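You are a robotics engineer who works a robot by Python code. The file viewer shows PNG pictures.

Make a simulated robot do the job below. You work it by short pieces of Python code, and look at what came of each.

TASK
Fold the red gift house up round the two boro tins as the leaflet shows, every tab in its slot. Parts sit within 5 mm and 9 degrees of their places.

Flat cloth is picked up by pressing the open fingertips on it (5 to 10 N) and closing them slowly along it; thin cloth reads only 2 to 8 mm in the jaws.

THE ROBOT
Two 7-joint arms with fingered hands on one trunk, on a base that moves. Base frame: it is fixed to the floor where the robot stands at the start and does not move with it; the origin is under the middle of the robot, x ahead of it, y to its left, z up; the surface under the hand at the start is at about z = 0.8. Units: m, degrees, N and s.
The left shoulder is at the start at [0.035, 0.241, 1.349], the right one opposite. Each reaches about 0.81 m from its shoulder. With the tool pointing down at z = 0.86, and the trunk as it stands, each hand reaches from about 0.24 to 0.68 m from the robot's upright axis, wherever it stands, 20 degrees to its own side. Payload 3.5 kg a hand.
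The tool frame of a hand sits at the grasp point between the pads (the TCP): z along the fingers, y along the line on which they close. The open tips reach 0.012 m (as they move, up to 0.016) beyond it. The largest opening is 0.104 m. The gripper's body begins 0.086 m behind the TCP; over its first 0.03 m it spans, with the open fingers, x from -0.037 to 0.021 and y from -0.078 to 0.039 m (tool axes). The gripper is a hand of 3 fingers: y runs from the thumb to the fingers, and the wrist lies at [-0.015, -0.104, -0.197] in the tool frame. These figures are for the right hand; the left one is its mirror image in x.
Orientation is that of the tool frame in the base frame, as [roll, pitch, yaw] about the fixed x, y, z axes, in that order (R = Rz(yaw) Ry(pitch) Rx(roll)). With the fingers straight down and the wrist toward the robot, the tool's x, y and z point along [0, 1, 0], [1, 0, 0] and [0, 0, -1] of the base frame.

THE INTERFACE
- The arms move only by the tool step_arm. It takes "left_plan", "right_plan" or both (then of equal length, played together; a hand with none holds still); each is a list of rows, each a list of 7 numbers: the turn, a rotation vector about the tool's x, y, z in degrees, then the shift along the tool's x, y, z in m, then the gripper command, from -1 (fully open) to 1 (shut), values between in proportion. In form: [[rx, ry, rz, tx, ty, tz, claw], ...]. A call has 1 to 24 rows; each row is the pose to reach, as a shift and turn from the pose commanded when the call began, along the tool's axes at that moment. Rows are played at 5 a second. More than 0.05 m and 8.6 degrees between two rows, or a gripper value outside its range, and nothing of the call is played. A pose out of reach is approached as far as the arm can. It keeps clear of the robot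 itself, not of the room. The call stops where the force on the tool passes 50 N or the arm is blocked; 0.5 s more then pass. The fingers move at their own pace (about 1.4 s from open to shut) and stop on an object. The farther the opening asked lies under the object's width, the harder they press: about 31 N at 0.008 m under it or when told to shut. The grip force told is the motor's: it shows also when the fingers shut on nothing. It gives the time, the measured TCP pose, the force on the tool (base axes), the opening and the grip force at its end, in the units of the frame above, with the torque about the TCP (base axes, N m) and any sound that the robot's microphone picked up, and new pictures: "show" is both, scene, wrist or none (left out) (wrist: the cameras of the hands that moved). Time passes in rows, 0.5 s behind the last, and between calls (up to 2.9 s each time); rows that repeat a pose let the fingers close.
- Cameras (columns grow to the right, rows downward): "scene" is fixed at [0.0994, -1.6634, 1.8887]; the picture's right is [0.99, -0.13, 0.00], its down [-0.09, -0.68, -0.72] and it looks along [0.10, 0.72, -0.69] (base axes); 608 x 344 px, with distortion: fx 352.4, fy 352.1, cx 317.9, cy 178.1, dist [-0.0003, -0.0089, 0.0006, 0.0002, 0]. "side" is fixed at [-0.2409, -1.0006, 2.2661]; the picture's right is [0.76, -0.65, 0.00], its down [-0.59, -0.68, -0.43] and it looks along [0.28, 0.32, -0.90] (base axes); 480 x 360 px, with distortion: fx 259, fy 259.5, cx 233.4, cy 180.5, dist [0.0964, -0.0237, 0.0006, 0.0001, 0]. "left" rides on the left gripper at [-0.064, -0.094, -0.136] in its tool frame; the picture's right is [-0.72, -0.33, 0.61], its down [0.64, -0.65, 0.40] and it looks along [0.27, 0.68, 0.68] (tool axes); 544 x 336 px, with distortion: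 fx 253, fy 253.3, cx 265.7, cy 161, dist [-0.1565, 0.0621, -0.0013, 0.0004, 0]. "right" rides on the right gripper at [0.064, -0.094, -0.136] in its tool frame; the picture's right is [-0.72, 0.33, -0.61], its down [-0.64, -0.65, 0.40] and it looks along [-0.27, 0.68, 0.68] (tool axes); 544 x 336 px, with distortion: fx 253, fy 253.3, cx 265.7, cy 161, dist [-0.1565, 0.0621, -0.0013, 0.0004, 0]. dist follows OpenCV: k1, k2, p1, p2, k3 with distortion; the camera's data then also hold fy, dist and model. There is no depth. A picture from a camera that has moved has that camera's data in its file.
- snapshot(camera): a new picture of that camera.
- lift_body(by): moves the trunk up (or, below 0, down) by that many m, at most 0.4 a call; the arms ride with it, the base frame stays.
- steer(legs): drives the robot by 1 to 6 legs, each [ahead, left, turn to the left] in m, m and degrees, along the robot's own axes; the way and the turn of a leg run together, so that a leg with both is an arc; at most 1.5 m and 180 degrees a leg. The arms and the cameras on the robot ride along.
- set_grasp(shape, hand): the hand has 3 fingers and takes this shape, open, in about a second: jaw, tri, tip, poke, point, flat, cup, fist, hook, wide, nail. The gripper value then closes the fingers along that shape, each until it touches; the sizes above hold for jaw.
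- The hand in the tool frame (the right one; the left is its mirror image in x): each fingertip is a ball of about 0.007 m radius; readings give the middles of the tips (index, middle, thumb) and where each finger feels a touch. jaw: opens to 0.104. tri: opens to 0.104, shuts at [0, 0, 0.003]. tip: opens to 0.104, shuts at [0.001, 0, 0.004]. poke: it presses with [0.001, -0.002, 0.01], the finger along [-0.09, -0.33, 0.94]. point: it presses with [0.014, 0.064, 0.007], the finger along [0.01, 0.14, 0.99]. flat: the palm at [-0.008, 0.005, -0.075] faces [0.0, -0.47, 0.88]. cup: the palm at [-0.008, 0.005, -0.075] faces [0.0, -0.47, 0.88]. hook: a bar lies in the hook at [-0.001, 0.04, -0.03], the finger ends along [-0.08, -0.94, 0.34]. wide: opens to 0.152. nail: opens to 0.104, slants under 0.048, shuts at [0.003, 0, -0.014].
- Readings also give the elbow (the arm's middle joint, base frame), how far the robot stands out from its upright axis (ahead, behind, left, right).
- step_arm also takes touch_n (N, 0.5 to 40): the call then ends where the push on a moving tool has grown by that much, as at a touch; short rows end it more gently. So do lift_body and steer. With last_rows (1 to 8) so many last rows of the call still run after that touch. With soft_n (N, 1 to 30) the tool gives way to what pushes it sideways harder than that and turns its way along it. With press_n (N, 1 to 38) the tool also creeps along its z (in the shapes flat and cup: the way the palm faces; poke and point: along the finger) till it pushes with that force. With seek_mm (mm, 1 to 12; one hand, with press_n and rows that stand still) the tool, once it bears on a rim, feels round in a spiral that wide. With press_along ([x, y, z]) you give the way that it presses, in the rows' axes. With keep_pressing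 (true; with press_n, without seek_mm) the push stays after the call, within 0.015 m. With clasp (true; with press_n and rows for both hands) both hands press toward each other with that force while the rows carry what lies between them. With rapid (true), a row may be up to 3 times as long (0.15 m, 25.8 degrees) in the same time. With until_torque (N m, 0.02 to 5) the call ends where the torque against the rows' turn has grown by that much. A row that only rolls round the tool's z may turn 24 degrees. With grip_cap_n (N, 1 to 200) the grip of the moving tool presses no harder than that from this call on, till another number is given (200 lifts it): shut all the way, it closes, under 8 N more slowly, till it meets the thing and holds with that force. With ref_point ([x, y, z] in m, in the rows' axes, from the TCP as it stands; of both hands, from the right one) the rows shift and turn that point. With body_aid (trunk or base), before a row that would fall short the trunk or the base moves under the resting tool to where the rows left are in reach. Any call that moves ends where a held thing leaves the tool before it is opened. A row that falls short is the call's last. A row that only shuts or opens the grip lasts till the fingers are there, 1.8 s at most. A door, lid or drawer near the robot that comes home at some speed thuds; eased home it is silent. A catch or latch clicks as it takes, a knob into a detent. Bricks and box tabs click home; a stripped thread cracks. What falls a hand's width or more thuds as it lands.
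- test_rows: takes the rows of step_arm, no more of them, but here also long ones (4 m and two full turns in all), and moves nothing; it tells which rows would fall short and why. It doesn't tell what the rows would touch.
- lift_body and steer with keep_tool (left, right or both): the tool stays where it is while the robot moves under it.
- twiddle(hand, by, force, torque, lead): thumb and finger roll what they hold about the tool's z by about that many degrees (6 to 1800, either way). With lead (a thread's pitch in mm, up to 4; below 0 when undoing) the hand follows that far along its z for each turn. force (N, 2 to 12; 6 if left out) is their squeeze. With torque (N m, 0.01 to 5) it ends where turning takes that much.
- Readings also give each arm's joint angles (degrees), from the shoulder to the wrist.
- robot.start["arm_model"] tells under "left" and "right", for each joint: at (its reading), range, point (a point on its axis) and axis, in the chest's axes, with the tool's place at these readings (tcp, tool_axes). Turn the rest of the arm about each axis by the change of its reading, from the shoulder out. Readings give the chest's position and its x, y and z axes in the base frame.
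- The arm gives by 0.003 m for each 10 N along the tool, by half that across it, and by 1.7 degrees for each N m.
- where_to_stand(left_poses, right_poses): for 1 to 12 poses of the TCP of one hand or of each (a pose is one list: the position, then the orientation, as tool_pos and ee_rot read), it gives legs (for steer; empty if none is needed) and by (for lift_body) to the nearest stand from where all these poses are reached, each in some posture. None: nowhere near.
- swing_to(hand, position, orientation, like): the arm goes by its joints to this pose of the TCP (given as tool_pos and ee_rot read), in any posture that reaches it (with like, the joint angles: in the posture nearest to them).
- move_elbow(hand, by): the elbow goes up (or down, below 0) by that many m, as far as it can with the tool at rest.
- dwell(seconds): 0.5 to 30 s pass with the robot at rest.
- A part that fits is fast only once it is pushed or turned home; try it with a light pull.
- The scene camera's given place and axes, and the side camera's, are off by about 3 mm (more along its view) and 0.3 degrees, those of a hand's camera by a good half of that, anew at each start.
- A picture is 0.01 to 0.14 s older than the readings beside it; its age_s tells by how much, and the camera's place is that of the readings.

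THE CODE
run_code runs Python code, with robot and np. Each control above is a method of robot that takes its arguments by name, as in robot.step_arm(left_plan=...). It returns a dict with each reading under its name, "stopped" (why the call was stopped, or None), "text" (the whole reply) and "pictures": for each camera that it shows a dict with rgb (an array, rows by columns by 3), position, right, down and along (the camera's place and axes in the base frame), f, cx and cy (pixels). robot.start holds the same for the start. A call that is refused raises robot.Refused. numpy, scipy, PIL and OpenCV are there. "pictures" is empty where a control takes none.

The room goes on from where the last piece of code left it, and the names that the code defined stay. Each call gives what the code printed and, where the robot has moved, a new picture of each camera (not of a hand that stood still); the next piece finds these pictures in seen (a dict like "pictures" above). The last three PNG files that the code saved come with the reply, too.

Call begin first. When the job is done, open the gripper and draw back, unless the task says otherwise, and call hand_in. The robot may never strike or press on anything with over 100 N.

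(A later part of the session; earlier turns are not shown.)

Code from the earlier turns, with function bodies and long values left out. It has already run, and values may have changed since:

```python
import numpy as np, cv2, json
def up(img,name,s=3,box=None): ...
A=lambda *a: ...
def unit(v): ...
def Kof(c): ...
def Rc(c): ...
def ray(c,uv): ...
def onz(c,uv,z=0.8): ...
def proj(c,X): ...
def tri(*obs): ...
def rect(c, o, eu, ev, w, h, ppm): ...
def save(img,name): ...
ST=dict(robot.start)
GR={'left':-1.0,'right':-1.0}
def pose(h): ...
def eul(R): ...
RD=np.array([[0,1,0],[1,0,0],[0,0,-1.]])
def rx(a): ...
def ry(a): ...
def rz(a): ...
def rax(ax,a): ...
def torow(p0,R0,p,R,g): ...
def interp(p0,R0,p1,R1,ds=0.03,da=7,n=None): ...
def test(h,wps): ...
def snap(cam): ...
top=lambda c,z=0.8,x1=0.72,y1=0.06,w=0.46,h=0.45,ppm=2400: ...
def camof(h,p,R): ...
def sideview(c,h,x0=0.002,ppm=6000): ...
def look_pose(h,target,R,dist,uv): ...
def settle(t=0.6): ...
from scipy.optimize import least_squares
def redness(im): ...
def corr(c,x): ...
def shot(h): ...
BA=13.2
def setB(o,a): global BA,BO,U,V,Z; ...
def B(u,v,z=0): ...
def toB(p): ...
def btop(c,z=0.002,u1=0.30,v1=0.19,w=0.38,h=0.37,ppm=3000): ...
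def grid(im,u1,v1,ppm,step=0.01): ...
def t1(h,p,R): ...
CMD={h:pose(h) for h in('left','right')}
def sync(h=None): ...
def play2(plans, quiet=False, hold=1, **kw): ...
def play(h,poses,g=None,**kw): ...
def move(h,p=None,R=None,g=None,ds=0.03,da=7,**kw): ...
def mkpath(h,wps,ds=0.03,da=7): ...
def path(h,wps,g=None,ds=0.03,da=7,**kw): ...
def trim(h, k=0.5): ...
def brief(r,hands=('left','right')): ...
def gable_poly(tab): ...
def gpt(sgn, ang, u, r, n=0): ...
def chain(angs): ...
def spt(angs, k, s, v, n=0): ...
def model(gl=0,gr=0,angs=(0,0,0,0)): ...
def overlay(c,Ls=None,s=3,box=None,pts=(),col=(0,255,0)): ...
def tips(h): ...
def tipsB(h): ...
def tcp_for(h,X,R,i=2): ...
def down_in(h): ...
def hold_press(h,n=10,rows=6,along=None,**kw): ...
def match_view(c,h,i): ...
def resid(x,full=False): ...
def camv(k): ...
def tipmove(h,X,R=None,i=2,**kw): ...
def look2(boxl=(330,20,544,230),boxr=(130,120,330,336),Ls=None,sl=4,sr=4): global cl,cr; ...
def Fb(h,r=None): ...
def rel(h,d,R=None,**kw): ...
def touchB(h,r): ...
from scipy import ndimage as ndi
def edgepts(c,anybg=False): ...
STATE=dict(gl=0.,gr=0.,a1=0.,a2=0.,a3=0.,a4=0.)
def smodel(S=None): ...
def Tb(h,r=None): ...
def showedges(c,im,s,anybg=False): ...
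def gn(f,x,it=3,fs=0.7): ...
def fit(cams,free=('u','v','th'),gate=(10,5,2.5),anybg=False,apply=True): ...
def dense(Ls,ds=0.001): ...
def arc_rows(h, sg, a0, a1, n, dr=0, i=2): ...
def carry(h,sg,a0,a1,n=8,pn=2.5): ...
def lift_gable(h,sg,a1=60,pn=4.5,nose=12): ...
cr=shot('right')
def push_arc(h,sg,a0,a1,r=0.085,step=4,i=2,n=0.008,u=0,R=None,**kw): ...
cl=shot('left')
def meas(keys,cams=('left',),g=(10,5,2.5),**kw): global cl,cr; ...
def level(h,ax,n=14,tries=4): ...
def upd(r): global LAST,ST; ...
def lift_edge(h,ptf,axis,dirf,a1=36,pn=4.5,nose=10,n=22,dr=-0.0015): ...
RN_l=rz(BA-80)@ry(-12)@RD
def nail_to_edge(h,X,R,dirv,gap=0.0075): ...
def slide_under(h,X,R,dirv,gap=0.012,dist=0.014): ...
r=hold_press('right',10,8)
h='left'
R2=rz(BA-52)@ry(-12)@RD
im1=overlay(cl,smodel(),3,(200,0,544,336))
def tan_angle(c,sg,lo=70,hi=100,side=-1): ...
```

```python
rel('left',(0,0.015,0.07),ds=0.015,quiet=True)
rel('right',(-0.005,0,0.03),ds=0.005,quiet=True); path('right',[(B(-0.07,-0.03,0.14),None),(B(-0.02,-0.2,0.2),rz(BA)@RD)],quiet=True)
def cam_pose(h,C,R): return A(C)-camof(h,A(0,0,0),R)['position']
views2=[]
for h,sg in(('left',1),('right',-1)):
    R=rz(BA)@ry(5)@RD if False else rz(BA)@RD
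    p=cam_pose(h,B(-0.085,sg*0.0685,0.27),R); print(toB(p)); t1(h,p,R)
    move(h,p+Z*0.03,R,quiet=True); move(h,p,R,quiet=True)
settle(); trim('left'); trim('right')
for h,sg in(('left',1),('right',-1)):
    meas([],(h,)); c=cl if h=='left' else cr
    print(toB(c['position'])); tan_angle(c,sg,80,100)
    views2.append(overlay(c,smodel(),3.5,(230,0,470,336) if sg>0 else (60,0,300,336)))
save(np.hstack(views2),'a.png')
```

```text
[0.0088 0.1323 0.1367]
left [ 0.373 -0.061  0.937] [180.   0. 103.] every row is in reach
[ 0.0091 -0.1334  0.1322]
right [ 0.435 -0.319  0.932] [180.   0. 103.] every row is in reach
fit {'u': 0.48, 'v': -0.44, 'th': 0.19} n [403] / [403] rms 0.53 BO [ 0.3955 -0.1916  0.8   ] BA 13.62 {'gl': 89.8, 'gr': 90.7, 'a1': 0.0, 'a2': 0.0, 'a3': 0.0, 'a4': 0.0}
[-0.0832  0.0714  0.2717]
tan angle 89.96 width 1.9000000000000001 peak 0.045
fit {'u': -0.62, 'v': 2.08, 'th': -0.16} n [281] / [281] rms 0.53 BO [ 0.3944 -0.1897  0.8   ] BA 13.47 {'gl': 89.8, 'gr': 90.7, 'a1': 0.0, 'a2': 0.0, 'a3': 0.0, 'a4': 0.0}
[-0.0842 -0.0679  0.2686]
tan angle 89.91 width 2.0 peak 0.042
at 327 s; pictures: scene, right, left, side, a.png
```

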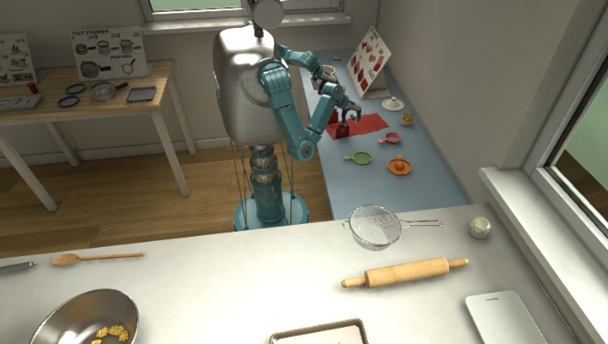

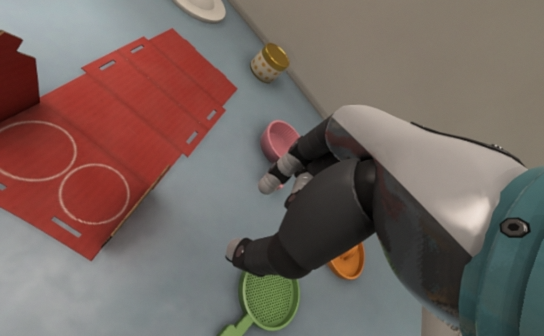

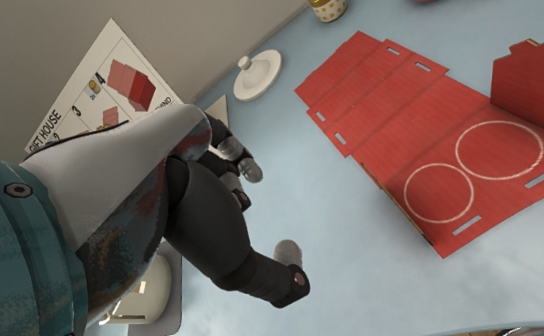

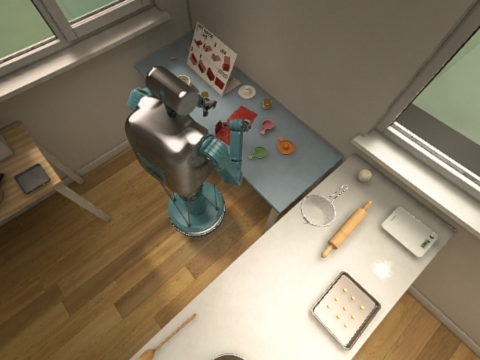

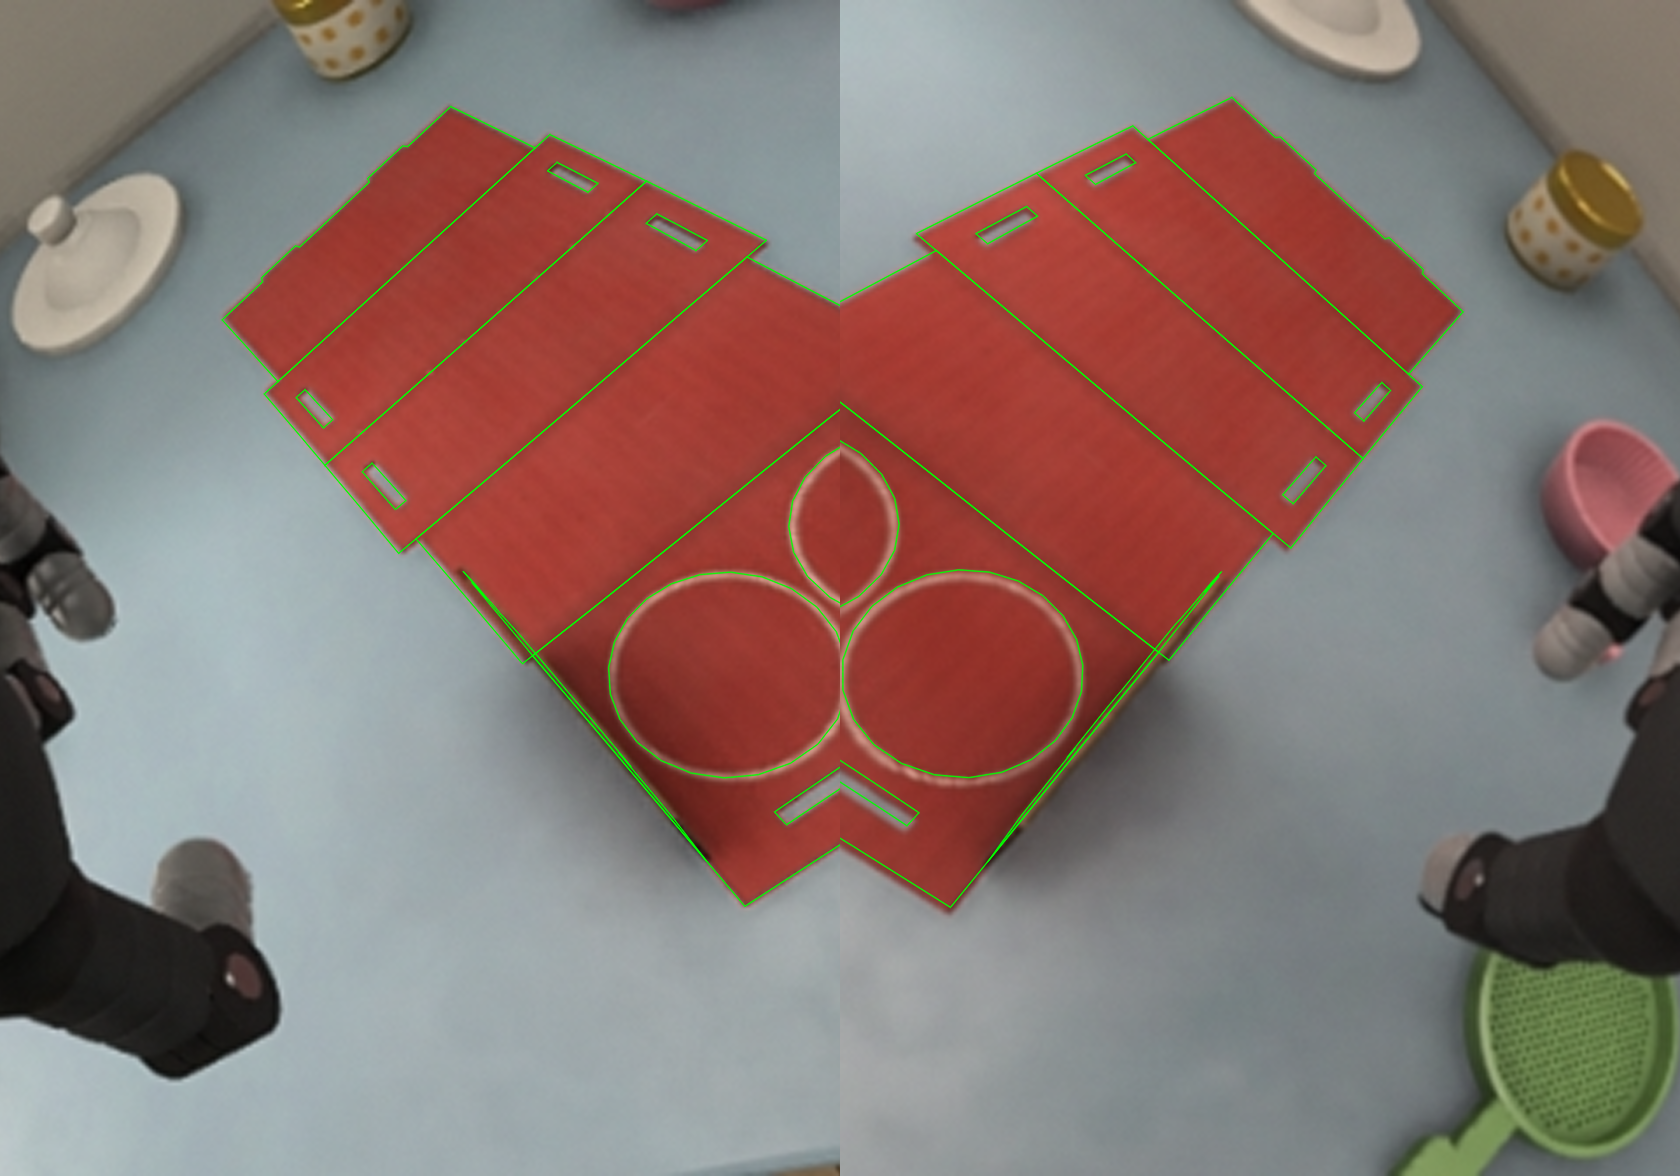

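```python
STATE['gl']=90.;STATE['gr']=90.
setB(A(0.395,-0.1907,0.8),13.5)
upd(robot.set_grasp(shape='jaw',hand='left')); upd(robot.set_grasp(shape='jaw',hand='right')); GR['left']=GR['right']=-1; sync()
T1=A(0.7666,-0.1856,0.835)
for h in('right','left'):
    for yaw in (0,13,-20,30):
        print(yaw,end=' '); t1(h,T1,rz(yaw)@RD)
print(robot.where_to_stand(right_poses=[list(T1)+[180,0,103]])['text'])
t1('left',A(0.473,0.146,0.835),rz(13)@RD); t1('left',A(0.473,0.146,0.835),rz(30)@RD)
R=rz(13)@RD
TV=[]
for R,dist in[(rz(13)@RD,0.3),(rz(-25)@RD,0.3)]:
    p=look_pose('left',A(0.473,0.146,0.85),R,dist,(380,200)); print(p)
    if t1('left',p,R): path('left',[(CMD['left'][0]*A(1,1,0)+A(0,0,1.02),None),(p,R)],quiet=True); settle(); TV.append(shot('left'))
save(np.hstack([rect(c,(0.53,0.21,0.855),(0,-1,0),(-1,0,0),0.12,0.12,6000) for c in TV]),'a.png')
```

```text
0 right [ 0.767 -0.186  0.835] [180.   0.  90.] right hand would fall short: row 1 (row 1: the arm is stretched; short by 0.075 m and 3.0 degrees; the last pose is in reach with the trunk moved by -0.25 m; with body_aid the robot looks for a place from which the rows are in reach)
13 right [ 0.767 -0.186  0.835] [180.   0. 103.] right hand would fall short: row 1 (row 1: the arm is stretched; short by 0.072 m and 0.0 degrees; the last pose is in reach with the trunk moved by -0.25 m; with body_aid the robot looks for a place from which the rows are in reach)
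-20 right [ 0.767 -0.186  0.835] [180.   0.  70.] right hand would fall short: row 1 (row 1: the arm is stretched; short by 0.085 m and 8.0 degrees; the last pose is in reach with the trunk moved by -0.3 m; with body_aid the robot looks for a place from which the rows are in reach)
30 right [ 0.767 -0.186  0.835] [180.   0. 120.] right hand would fall short: row 1 (row 1: the arm is stretched; short by 0.074 m and 3.0 degrees; the last pose is in reach with the trunk moved by -0.25 m; with body_aid the robot looks for a place from which the rows are in reach)
0 left [ 0.767 -0.186  0.835] [180.   0.  90.] left hand would fall short: row 1 (row 1: the arm is stretched; short by 0.135 m and 4.0 degrees; no clear posture reaches the last pose from here; it does with the base 0.1 m ahead and 0.0 to the left and the trunk moved by -0.3; with body_aid the robot looks for a place from which the rows are in reach)
13 left [ 0.767 -0.186  0.835] [180.   0. 103.] left hand would fall short: row 1 (row 1: joint 2 at its end (1 is at the shoulder); short by 0.139 m and 0.0 degrees; no clear posture reaches the last pose from here; it does with the base 0.1 m ahead and 0.0 to the left and the trunk moved by -0.3; with body_aid the robot looks for a place from which the rows are in reach)
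-20 left [ 0.767 -0.186  0.835] [180.   0.  70.] left hand would fall short: row 1 (row 1: the arm is stretched; short by 0.134 m and 10.0 degrees; no clear posture reaches the last pose from here; it does with the base 0.1 m ahead and 0.0 to the left and the trunk moved by -0.3; with body_aid the robot looks for a place from which the rows are in reach)
30 left [ 0.767 -0.186  0.835] [180.   0. 120.] left hand would fall short: row 1 (row 1: joint 2 at its end (1 is at the shoulder); short by 0.148 m and 6.0 degrees; no clear posture reaches the last pose from here; it does with the base 0.1 m ahead and 0.0 to the left and the trunk moved by -0.3; with body_aid the robot looks for a place from which the rows are in reach)
legs: [[0.15, 0.0, 0.0]]
by: -0.1
left [0.473 0.146 0.835] [180.   0. 103.] every row is in reach
left [0.473 0.146 0.835] [180.   0. 120.] every row is in reach
[0.4407 0.194  0.9939]
left [0.441 0.194 0.994] [180.   0. 103.] every row is in reach
[0.4771 0.2037 0.9939]
left [0.477 0.204 0.994] [180.   0.  65.] every row is in reach
at 336 s; pictures: scene, right, left, side, a.png
```

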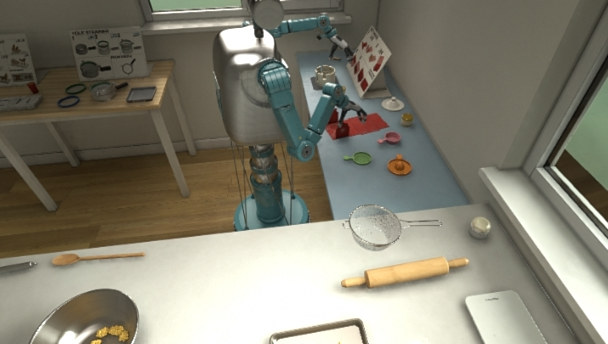

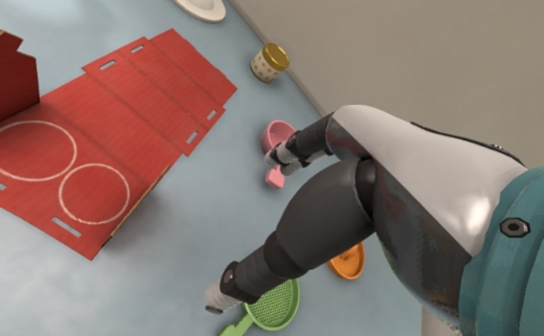

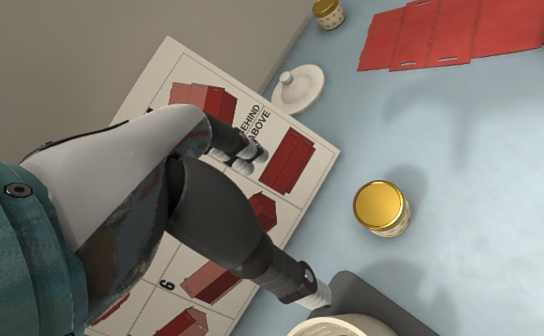

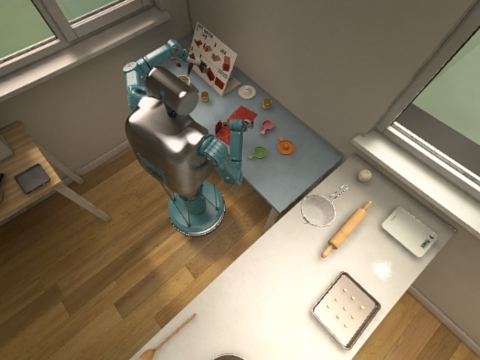

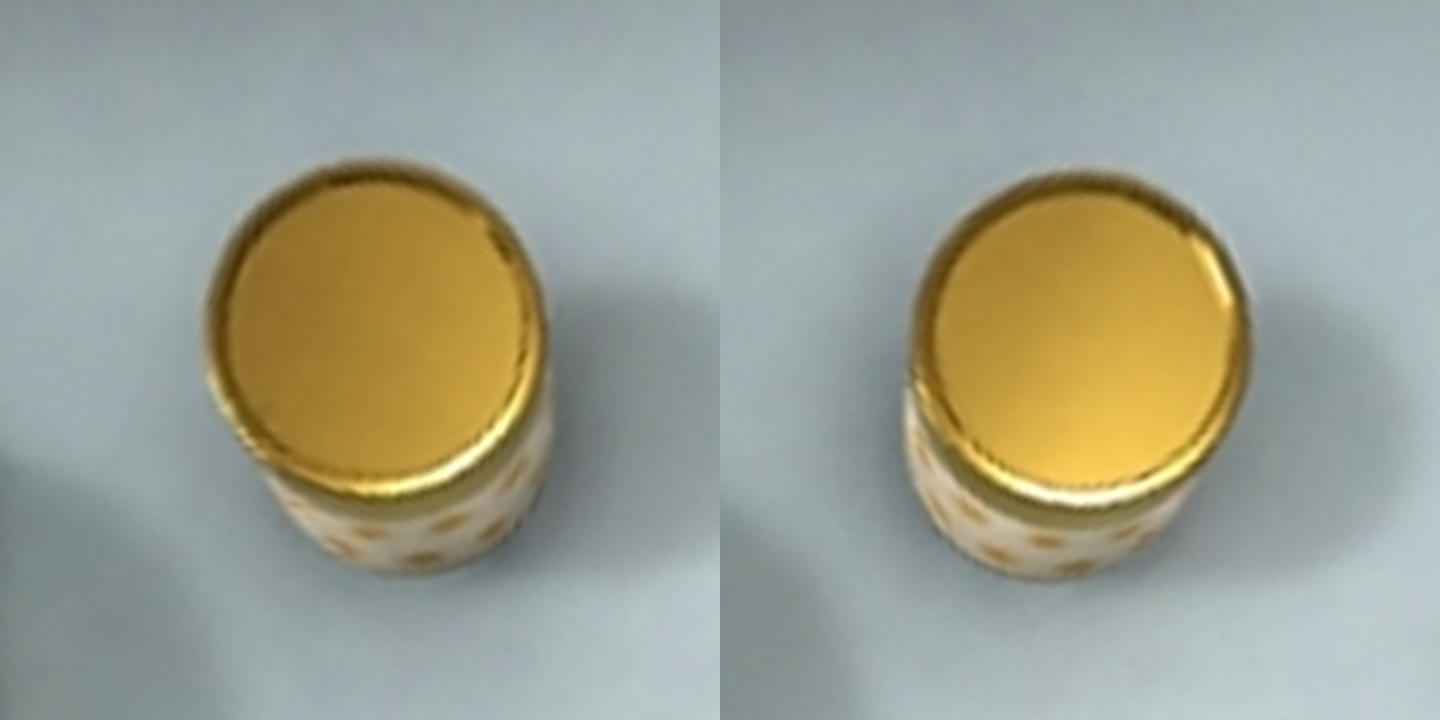

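```python
T2=A(0.474,0.1485,0.8); R=rz(13.5)@RD
h='left'
move(h,T2+A(0,0,0.11)-0.001*V,R,g=-0.7); settle(); trim(h)
move(h,T2+A(0,0,0.036)-0.001*V,R,ds=0.01,touch_n=4)
r=move(h,g=1.0,hold=7,grip_cap_n=14); print(ST['left_fingertips'])
cl=shot('left'); save(overlay(cl,None,3),'a.png')
```

```text
left t 339.4 B [155.6 310.2 111.8] rot [179.8, -0.2, 103.8] F(uvz) [ 0.3  0.  -1.4] w 0.09 gf 0.0
left t 343.6 B [154.7 311.3  35.6] rot [-179.9, -0.2, 103.6] F(uvz) [ 0.6 -0.   0. ] w 0.09 gf 0.0
left t 350.5 B [154.7 311.2  35.7] rot [-179.9, -0.2, 103.6] F(uvz) [0.6 0.1 0.9] w 0.013 gf 0.0
   extra {'left_mean force': [0.03, -0.11, -0.04], 'right_mean force': [0.02, 0.12, -0.05]}
[[-0.0063, 0.0394, 0.0039], [0.0112, 0.0032, 0.0046], [-0.0003, -0.0047, 0.0028]]
at 351 s; pictures: scene, left, side, a.png
```

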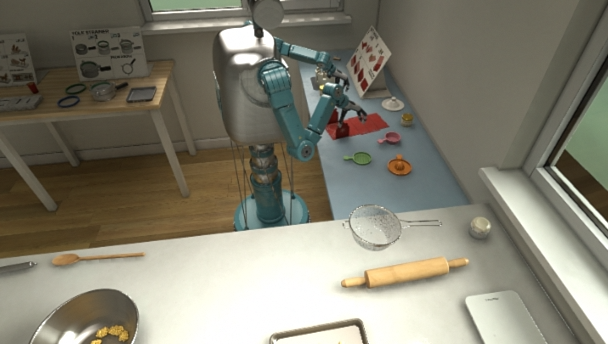

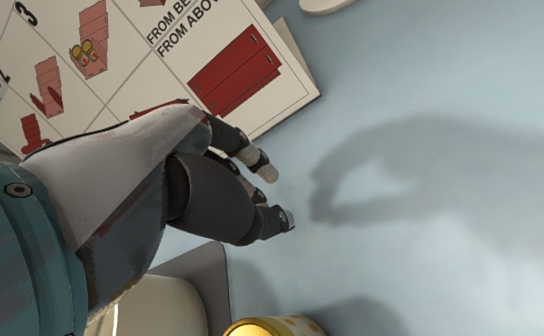

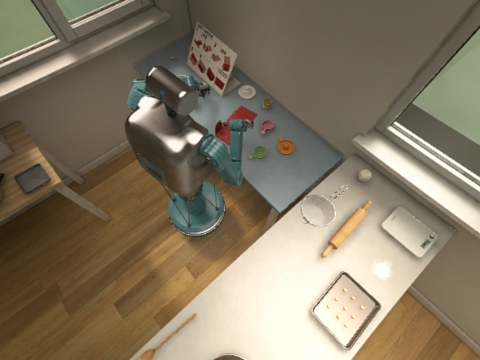

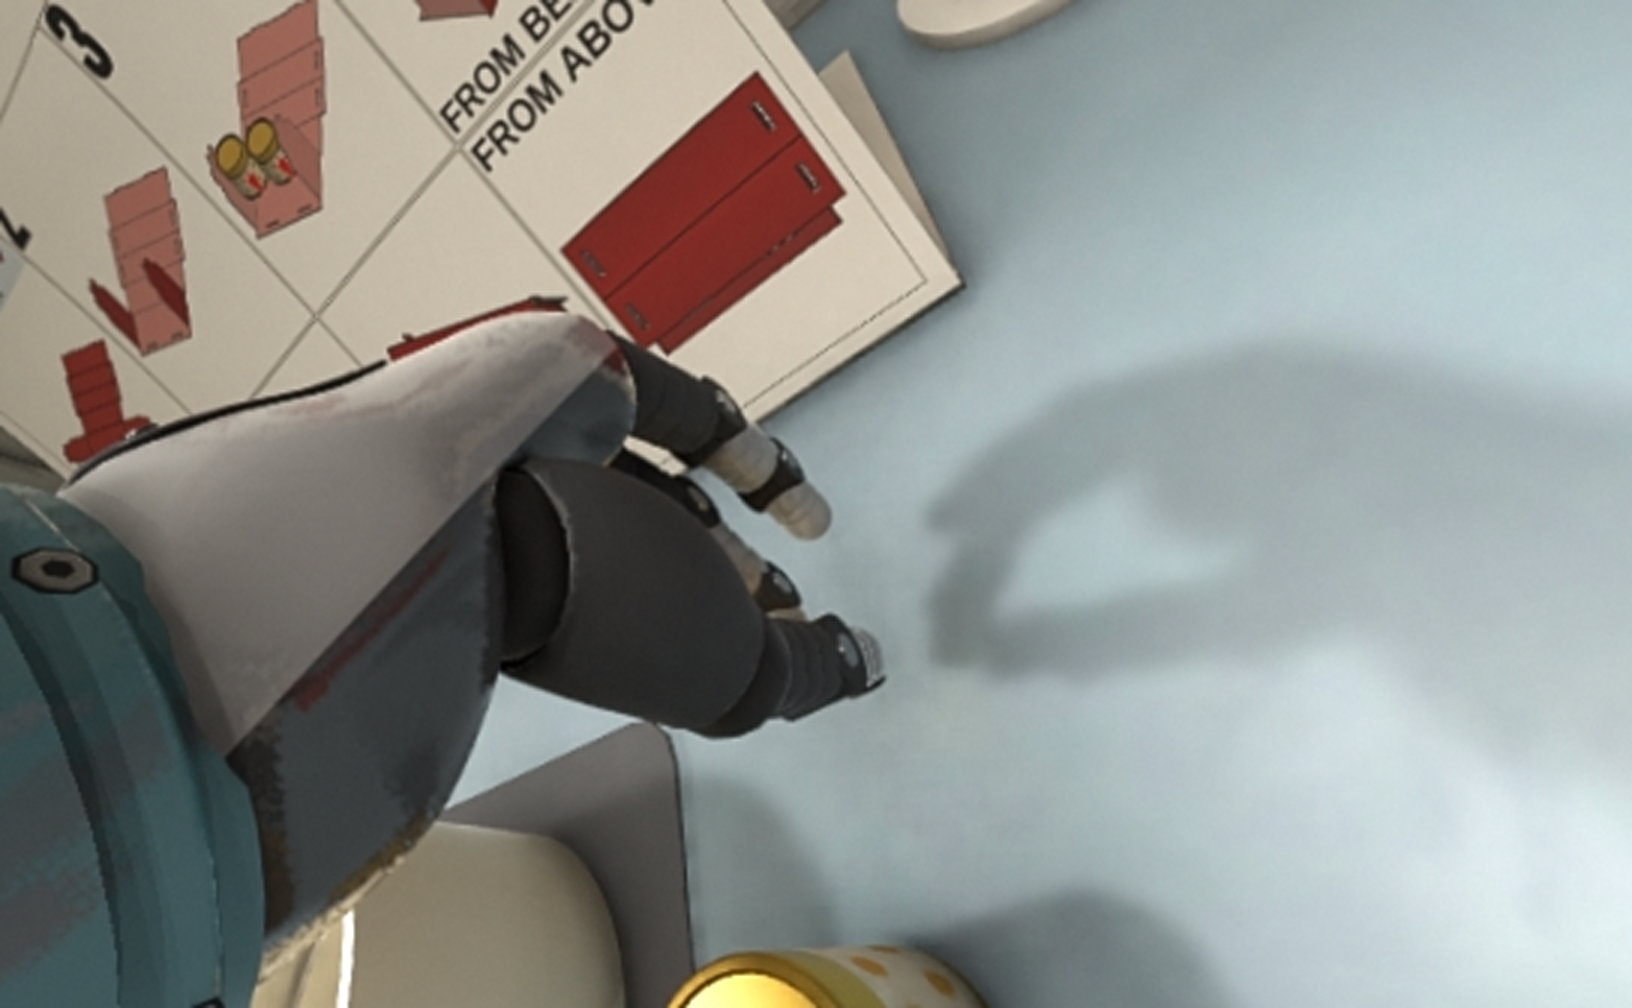

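```python
print(LAST['text'][:1500])
move(h,CMD[h][0]+A(0,0,0.10),ds=0.015,g=GR[h]); move(h,g=-1,hold=4,quiet=True)
move(h,A(0.36,0.17,0.99),R); settle()
cl=shot('left'); cs=shot('scene'); cd=shot('side')
save(overlay(cl,None,3),'a.png')
save(np.hstack([overlay(cs,None,8,(290,50,390,130)),overlay(cd,None,8,(160,60,260,140))]),'b.png')
```

```text
taken
left t 353.5 B [156.  310.9 135.8] rot [-179.9, -0.2, 103.6] F(uvz) [-0.3  0.4  0.1] w 0.0 gf 14.0
left t 361.2 B [ 47.9 359.3 191.1] rot [-179.9, -0.2, 103.5] F(uvz) [0.8 0.2 0.2] w 0.0978 gf 0.1
at 363 s; pictures: scene, left, side, a.png, b.png
```

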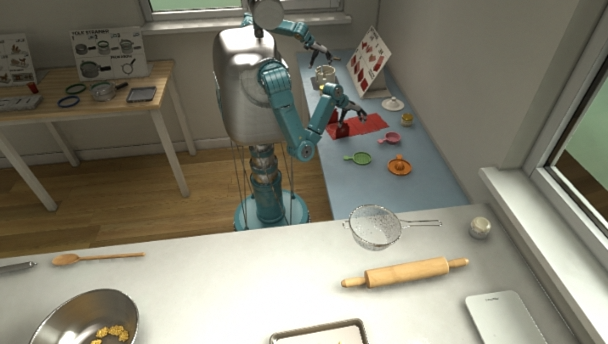

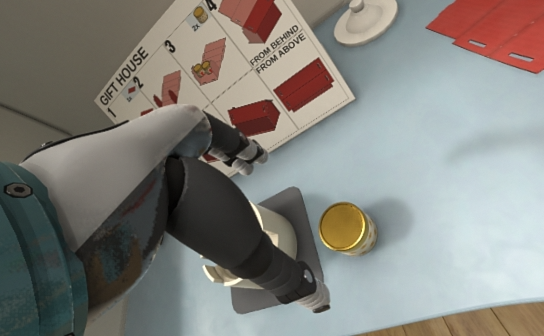

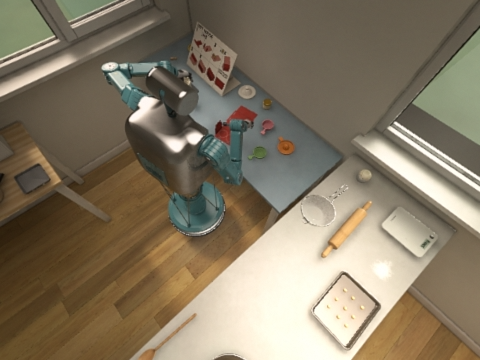

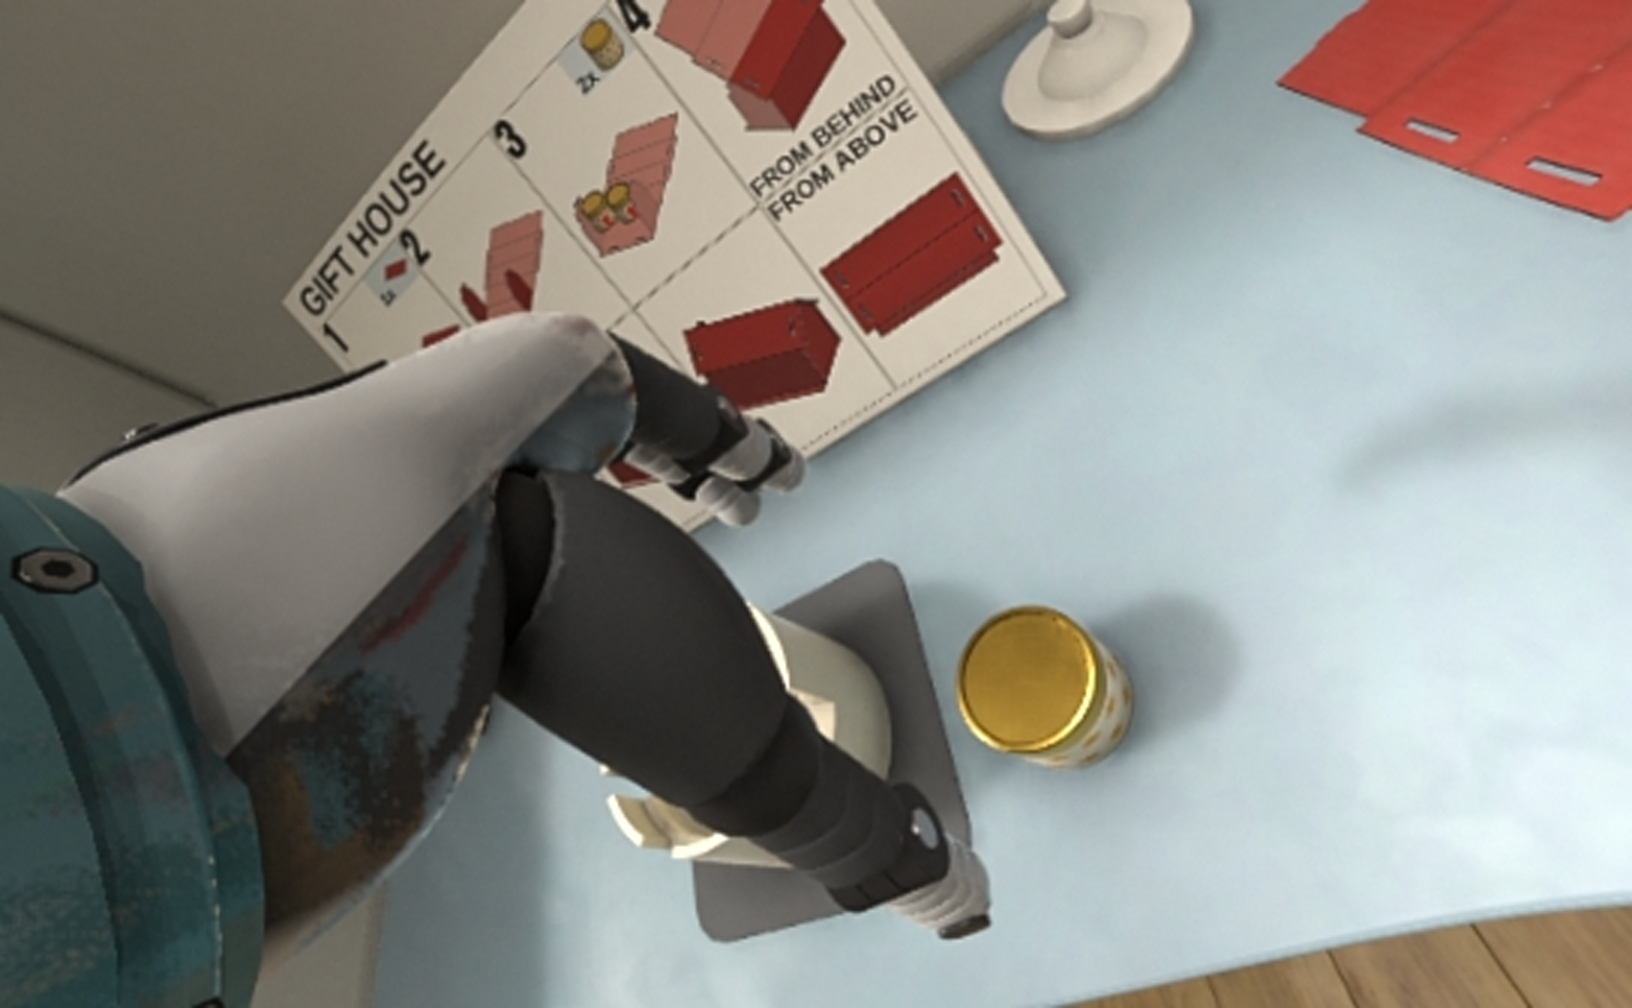

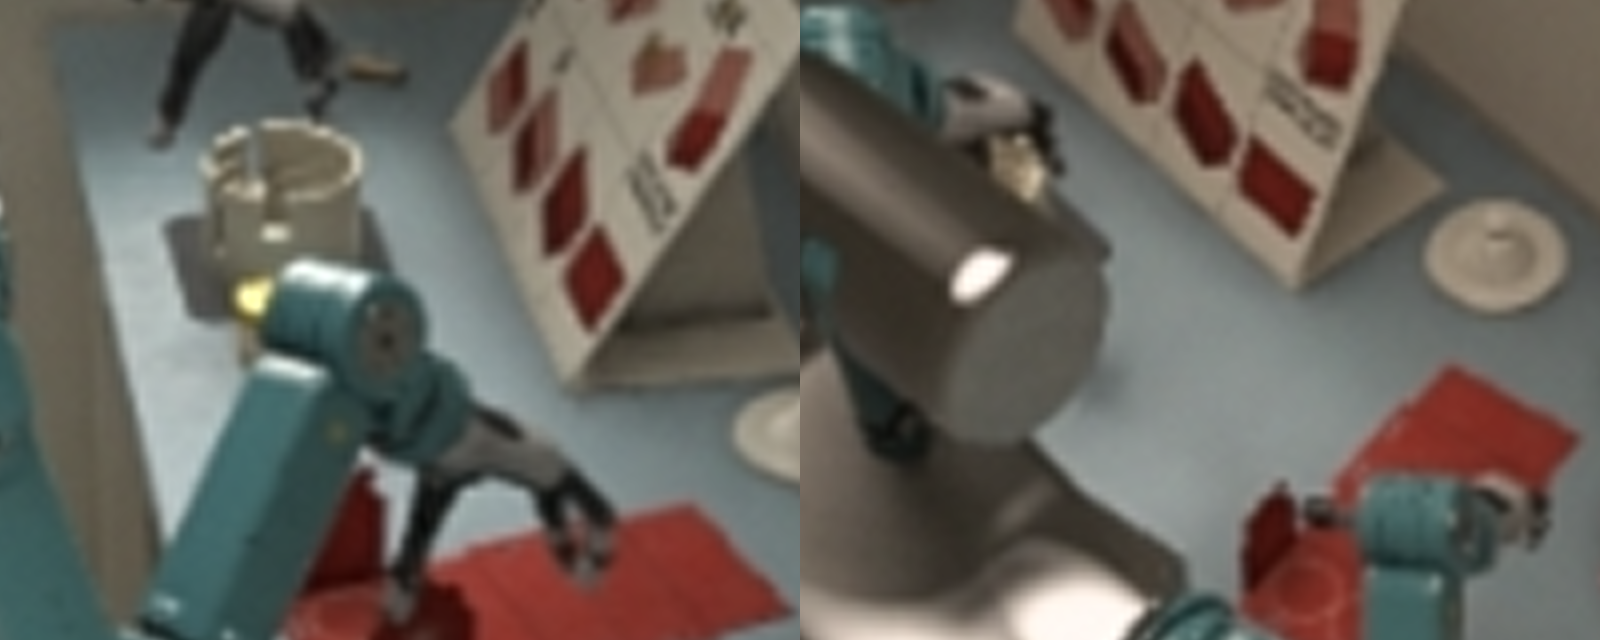

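```python
def tin_lines(X,r=0.028,H=0.054):
    t=np.linspace(0,2*np.pi,40)
    return [[A(X[0]+rr*np.cos(a),X[1]+rr*np.sin(a),X[2]+z) for a in t] for rr,z in((r,H-0.001),(r-0.001,0.001))]
def lid_centre(c,X,z=0.854):
    ppm=4000; im=rect(c,(X[0]+0.06,X[1]+0.06,z),(0,-1,0),(-1,0,0),0.12,0.12,ppm).astype(np.float32)
    m=((im[...,0]-im[...,2])/(im[...,0]+im[...,2]+20)>0.25)&(im[...,1]>0.6*im[...,0])
    m=ndi.binary_fill_holes(ndi.binary_closing(m,iterations=6)); m=ndi.binary_opening(m,iterations=25)
    e=m&~ndi.binary_erosion(m); y,x=np.nonzero(e); P_=np.c_[X[0]+0.06-y/ppm,X[1]+0.06-x/ppm]
    c0=P_.mean(0); away=unit(c0-A(c['position'])[:2]); P_=P_[(P_-c0)@away>-0.006]
    s_=least_squares(lambda q:np.linalg.norm(P_-q[:2],axis=1)-q[2],np.r_[c0,0.028],loss='soft_l1',f_scale=0.0005); return s_.x
T2=onz(cl,(1027/3,678/3),0.854); print(T2)
TV=[cl]
for R_,dist,uv in[(rz(-35)@RD,0.27,(380,200)),(rz(10)@ry(25)@RD,0.27,(380,200))]:
    p=look_pose('left',T2,R_,dist,uv)
    if p[2]>0.94 and t1('left',p,R_): move('left',p,R_,quiet=True); settle(); TV.append(shot('left'))
for z in(0.850,0.854,0.858): print(z,[lid_centre(c,T2,z) for c in TV])
T2=np.r_[np.mean([lid_centre(c,T2)[:2] for c in TV],0),0.8]
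ims=[]
for c in TV:
    q=proj(c,T2+A(0,0,0.03))[0].astype(int); ims.append(overlay(c,tin_lines(T2),4,(q[0]-60,q[1]-60,q[0]+60,q[1]+60)))
save(np.hstack(ims),'a.png')
```

```text
[0.3816 0.1696 0.854 ]
left [0.406 0.22  0.97 ] [180.   0.  55.] every row is in reach
left [0.412 0.231 0.963] [-155.    0.  100.] every row is in reach
0.85 [array([0.3846, 0.1725, 0.0278]), array([0.3825, 0.1733, 0.0281]), array([0.383 , 0.1727, 0.0284])]
0.854 [array([0.3831, 0.1712, 0.0274]), array([0.3811, 0.174 , 0.0277]), array([0.3832, 0.1725, 0.0279])]
0.858 [array([0.3817, 0.17  , 0.0269]), array([0.3797, 0.1747, 0.0272]), array([0.3834, 0.1724, 0.0276])]
at 372 s; pictures: scene, left, side, a.png
```

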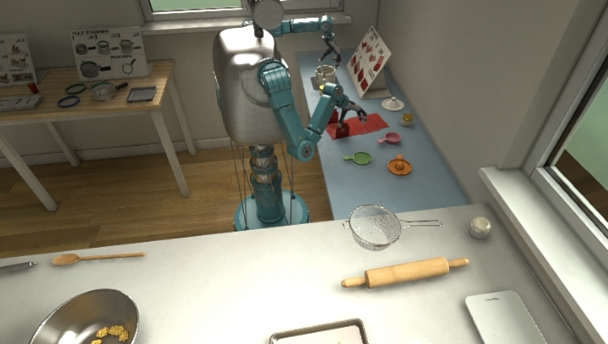

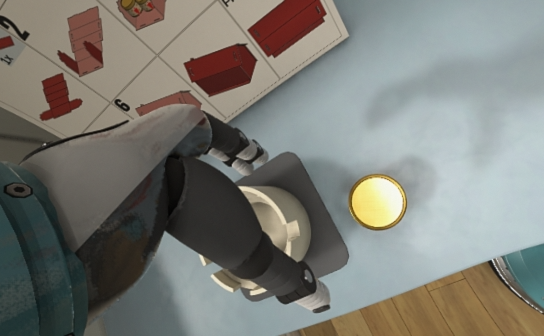

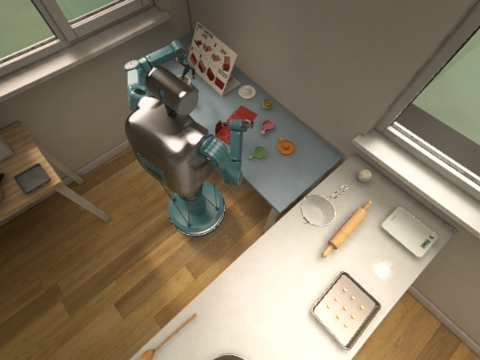

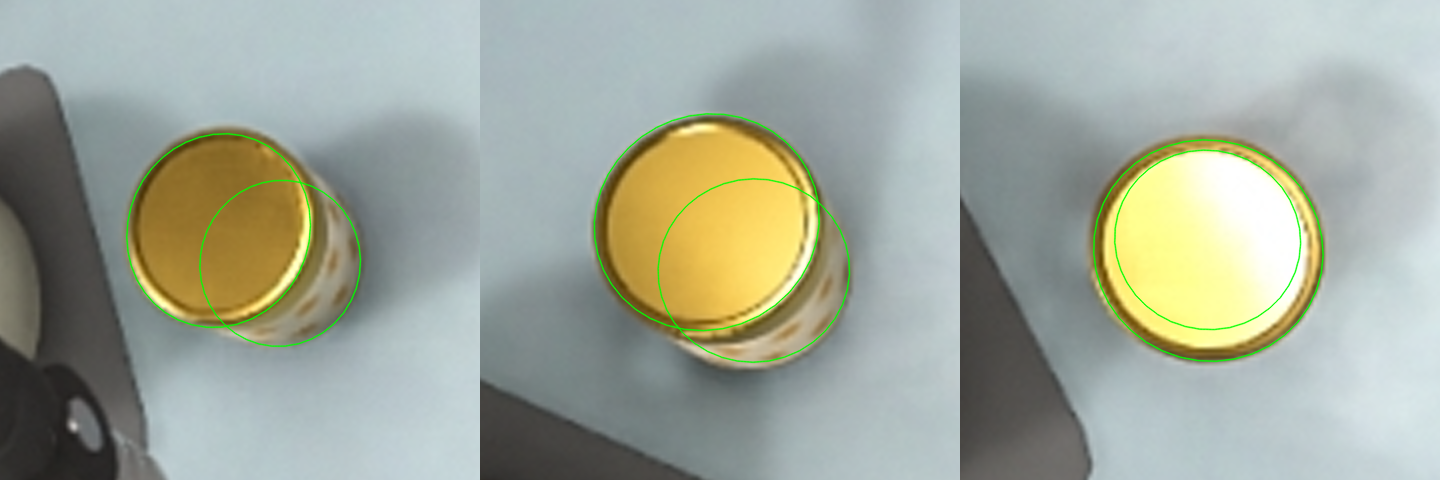

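```python
T2=A(0.3830,0.1727,0.8); R=rz(5)@RD; h='left'
move(h,T2+A(0,0,0.12),R,quiet=True)
r=upd(robot.set_grasp(shape='tri',hand=h)); GR[h]=-1; print(ST['left_fingertips'])
move(h,g=-0.6,hold=2,quiet=True); print(ST['left_fingertips'],ST['left_gripper_width']); trim(h)
move(h,T2+A(0,0,0.036),R,ds=0.01,touch_n=4)
cl=shot('left'); im1=overlay(cl,tin_lines(T2),4,(180,100,400,336),pts=tips(h))
for g in(-0.4,-0.28,-0.18,-0.1):
    r=move(h,g=g,hold=1,quiet=True,grip_cap_n=6); print(g,r['left_fingertips'],r['left_gripper_width'],r['left_grip_force'],r.get('left_touch'),Fb(h,r))
cl=shot('left'); save(np.hstack([im1,overlay(cl,tin_lines(T2),4,(180,100,400,336),pts=tips(h))]),'a.png')
```

```text
[[-0.0082, 0.0556, 0.0043], [0.0091, 0.0588, 0.0044], [0.0003, -0.0596, 0.0023]]
[[-0.0088, 0.0511, 0.0054], [0.0084, 0.046, 0.0044], [0.0001, -0.0451, 0.0041]] 0.084
left t 382.4 B [ 74.4 355.7  34.4] rot [-179.8, -0.2, 94.9] F(uvz) [ 0.2 -0.7  1.2] w 0.0818 gf 0.0
-0.4 [[-0.008, 0.0423, 0.0045], [0.0092, 0.0434, 0.0041], [-0.0003, -0.0435, 0.0026]] 0.0733 0.0 None [0.  0.2 0.1]
-0.28 [[-0.0101, 0.0397, 0.0039], [0.0083, 0.04, 0.0045], [0.0005, -0.0408, 0.0033]] 0.0675 0.0 None [-0.2  0.1 -0.2]
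-0.18 [[-0.0086, 0.0365, 0.0042], [0.0091, 0.037, 0.0042], [-0.0004, -0.0385, 0.0027]] 0.0613 0.0 None [-0.  -0.1  0.1]
-0.1 [[-0.0089, 0.0345, 0.004], [0.0079, 0.0352, 0.0047], [-0.0003, -0.0366, 0.0028]] 0.0577 0.1 None [-0.2 -0.2  0. ]
at 387 s; pictures: scene, left, side, a.png
```

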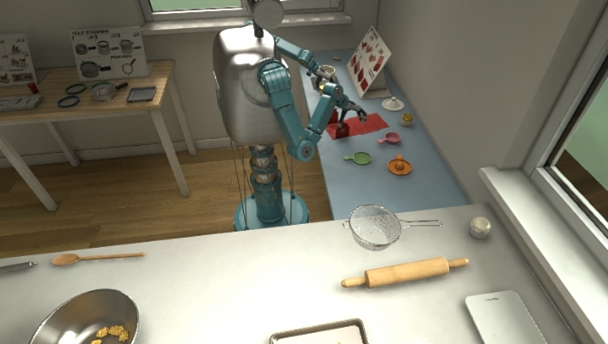

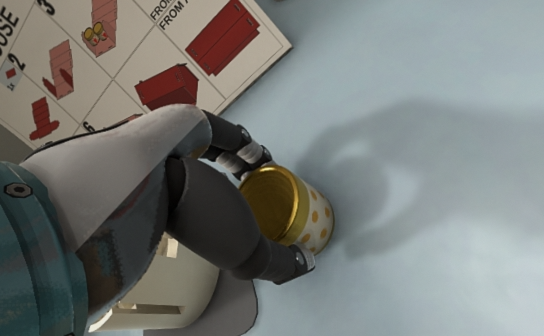

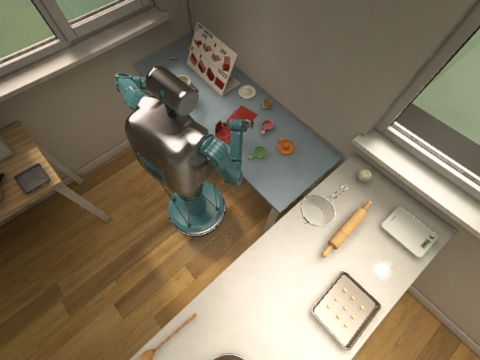

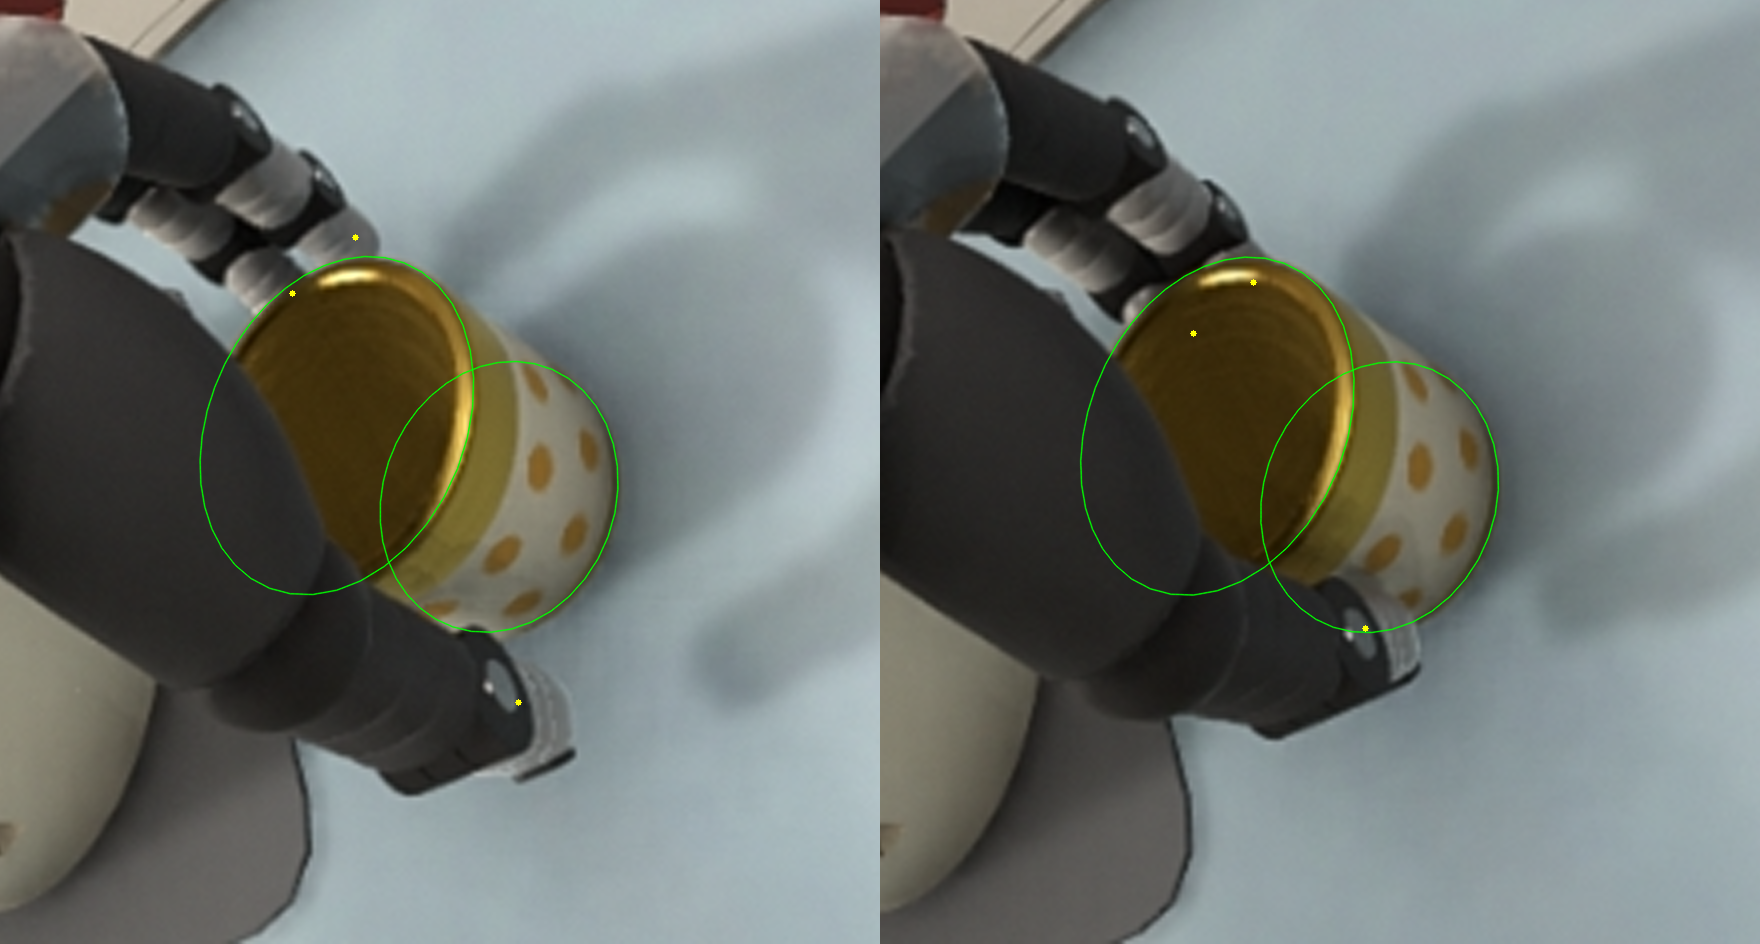

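```python
for g in(-0.03,0.04,0.11,0.18):
    r=move(h,g=g,hold=1,quiet=True,grip_cap_n=6); print(g,r['left_fingertips'],r['left_gripper_width'],r['left_grip_force'],r.get('left_touch'),Fb(h,r))
    if r['left_grip_force']>4: break
cl=shot('left'); save(overlay(cl,tin_lines(T2),4,(180,100,400,336),pts=tips(h)),'a.png')
```

```text
-0.03 [[-0.0082, 0.0336, 0.0041], [0.0096, 0.0342, 0.0037], [0.0005, -0.0354, 0.0033]] 0.0533 1.1 [[-0.0061, 0.028, 0.0037], [0.0071, 0.0289, 0.0045], [-0.0008, -0.0289, 0.0029]] [ 0.  -0.2 -0.1]
0.04 [[-0.0092, 0.0328, 0.0039], [0.0091, 0.033, 0.0035], [-0.0012, -0.0335, 0.0022]] 0.0525 5.7 [[-0.0072, 0.029, 0.004], [0.0087, 0.0279, 0.0051], [-0.0007, -0.0283, 0.0033]] [ 0.  -0.1 -0.1]
at 389 s; pictures: scene, left, side, a.png
```

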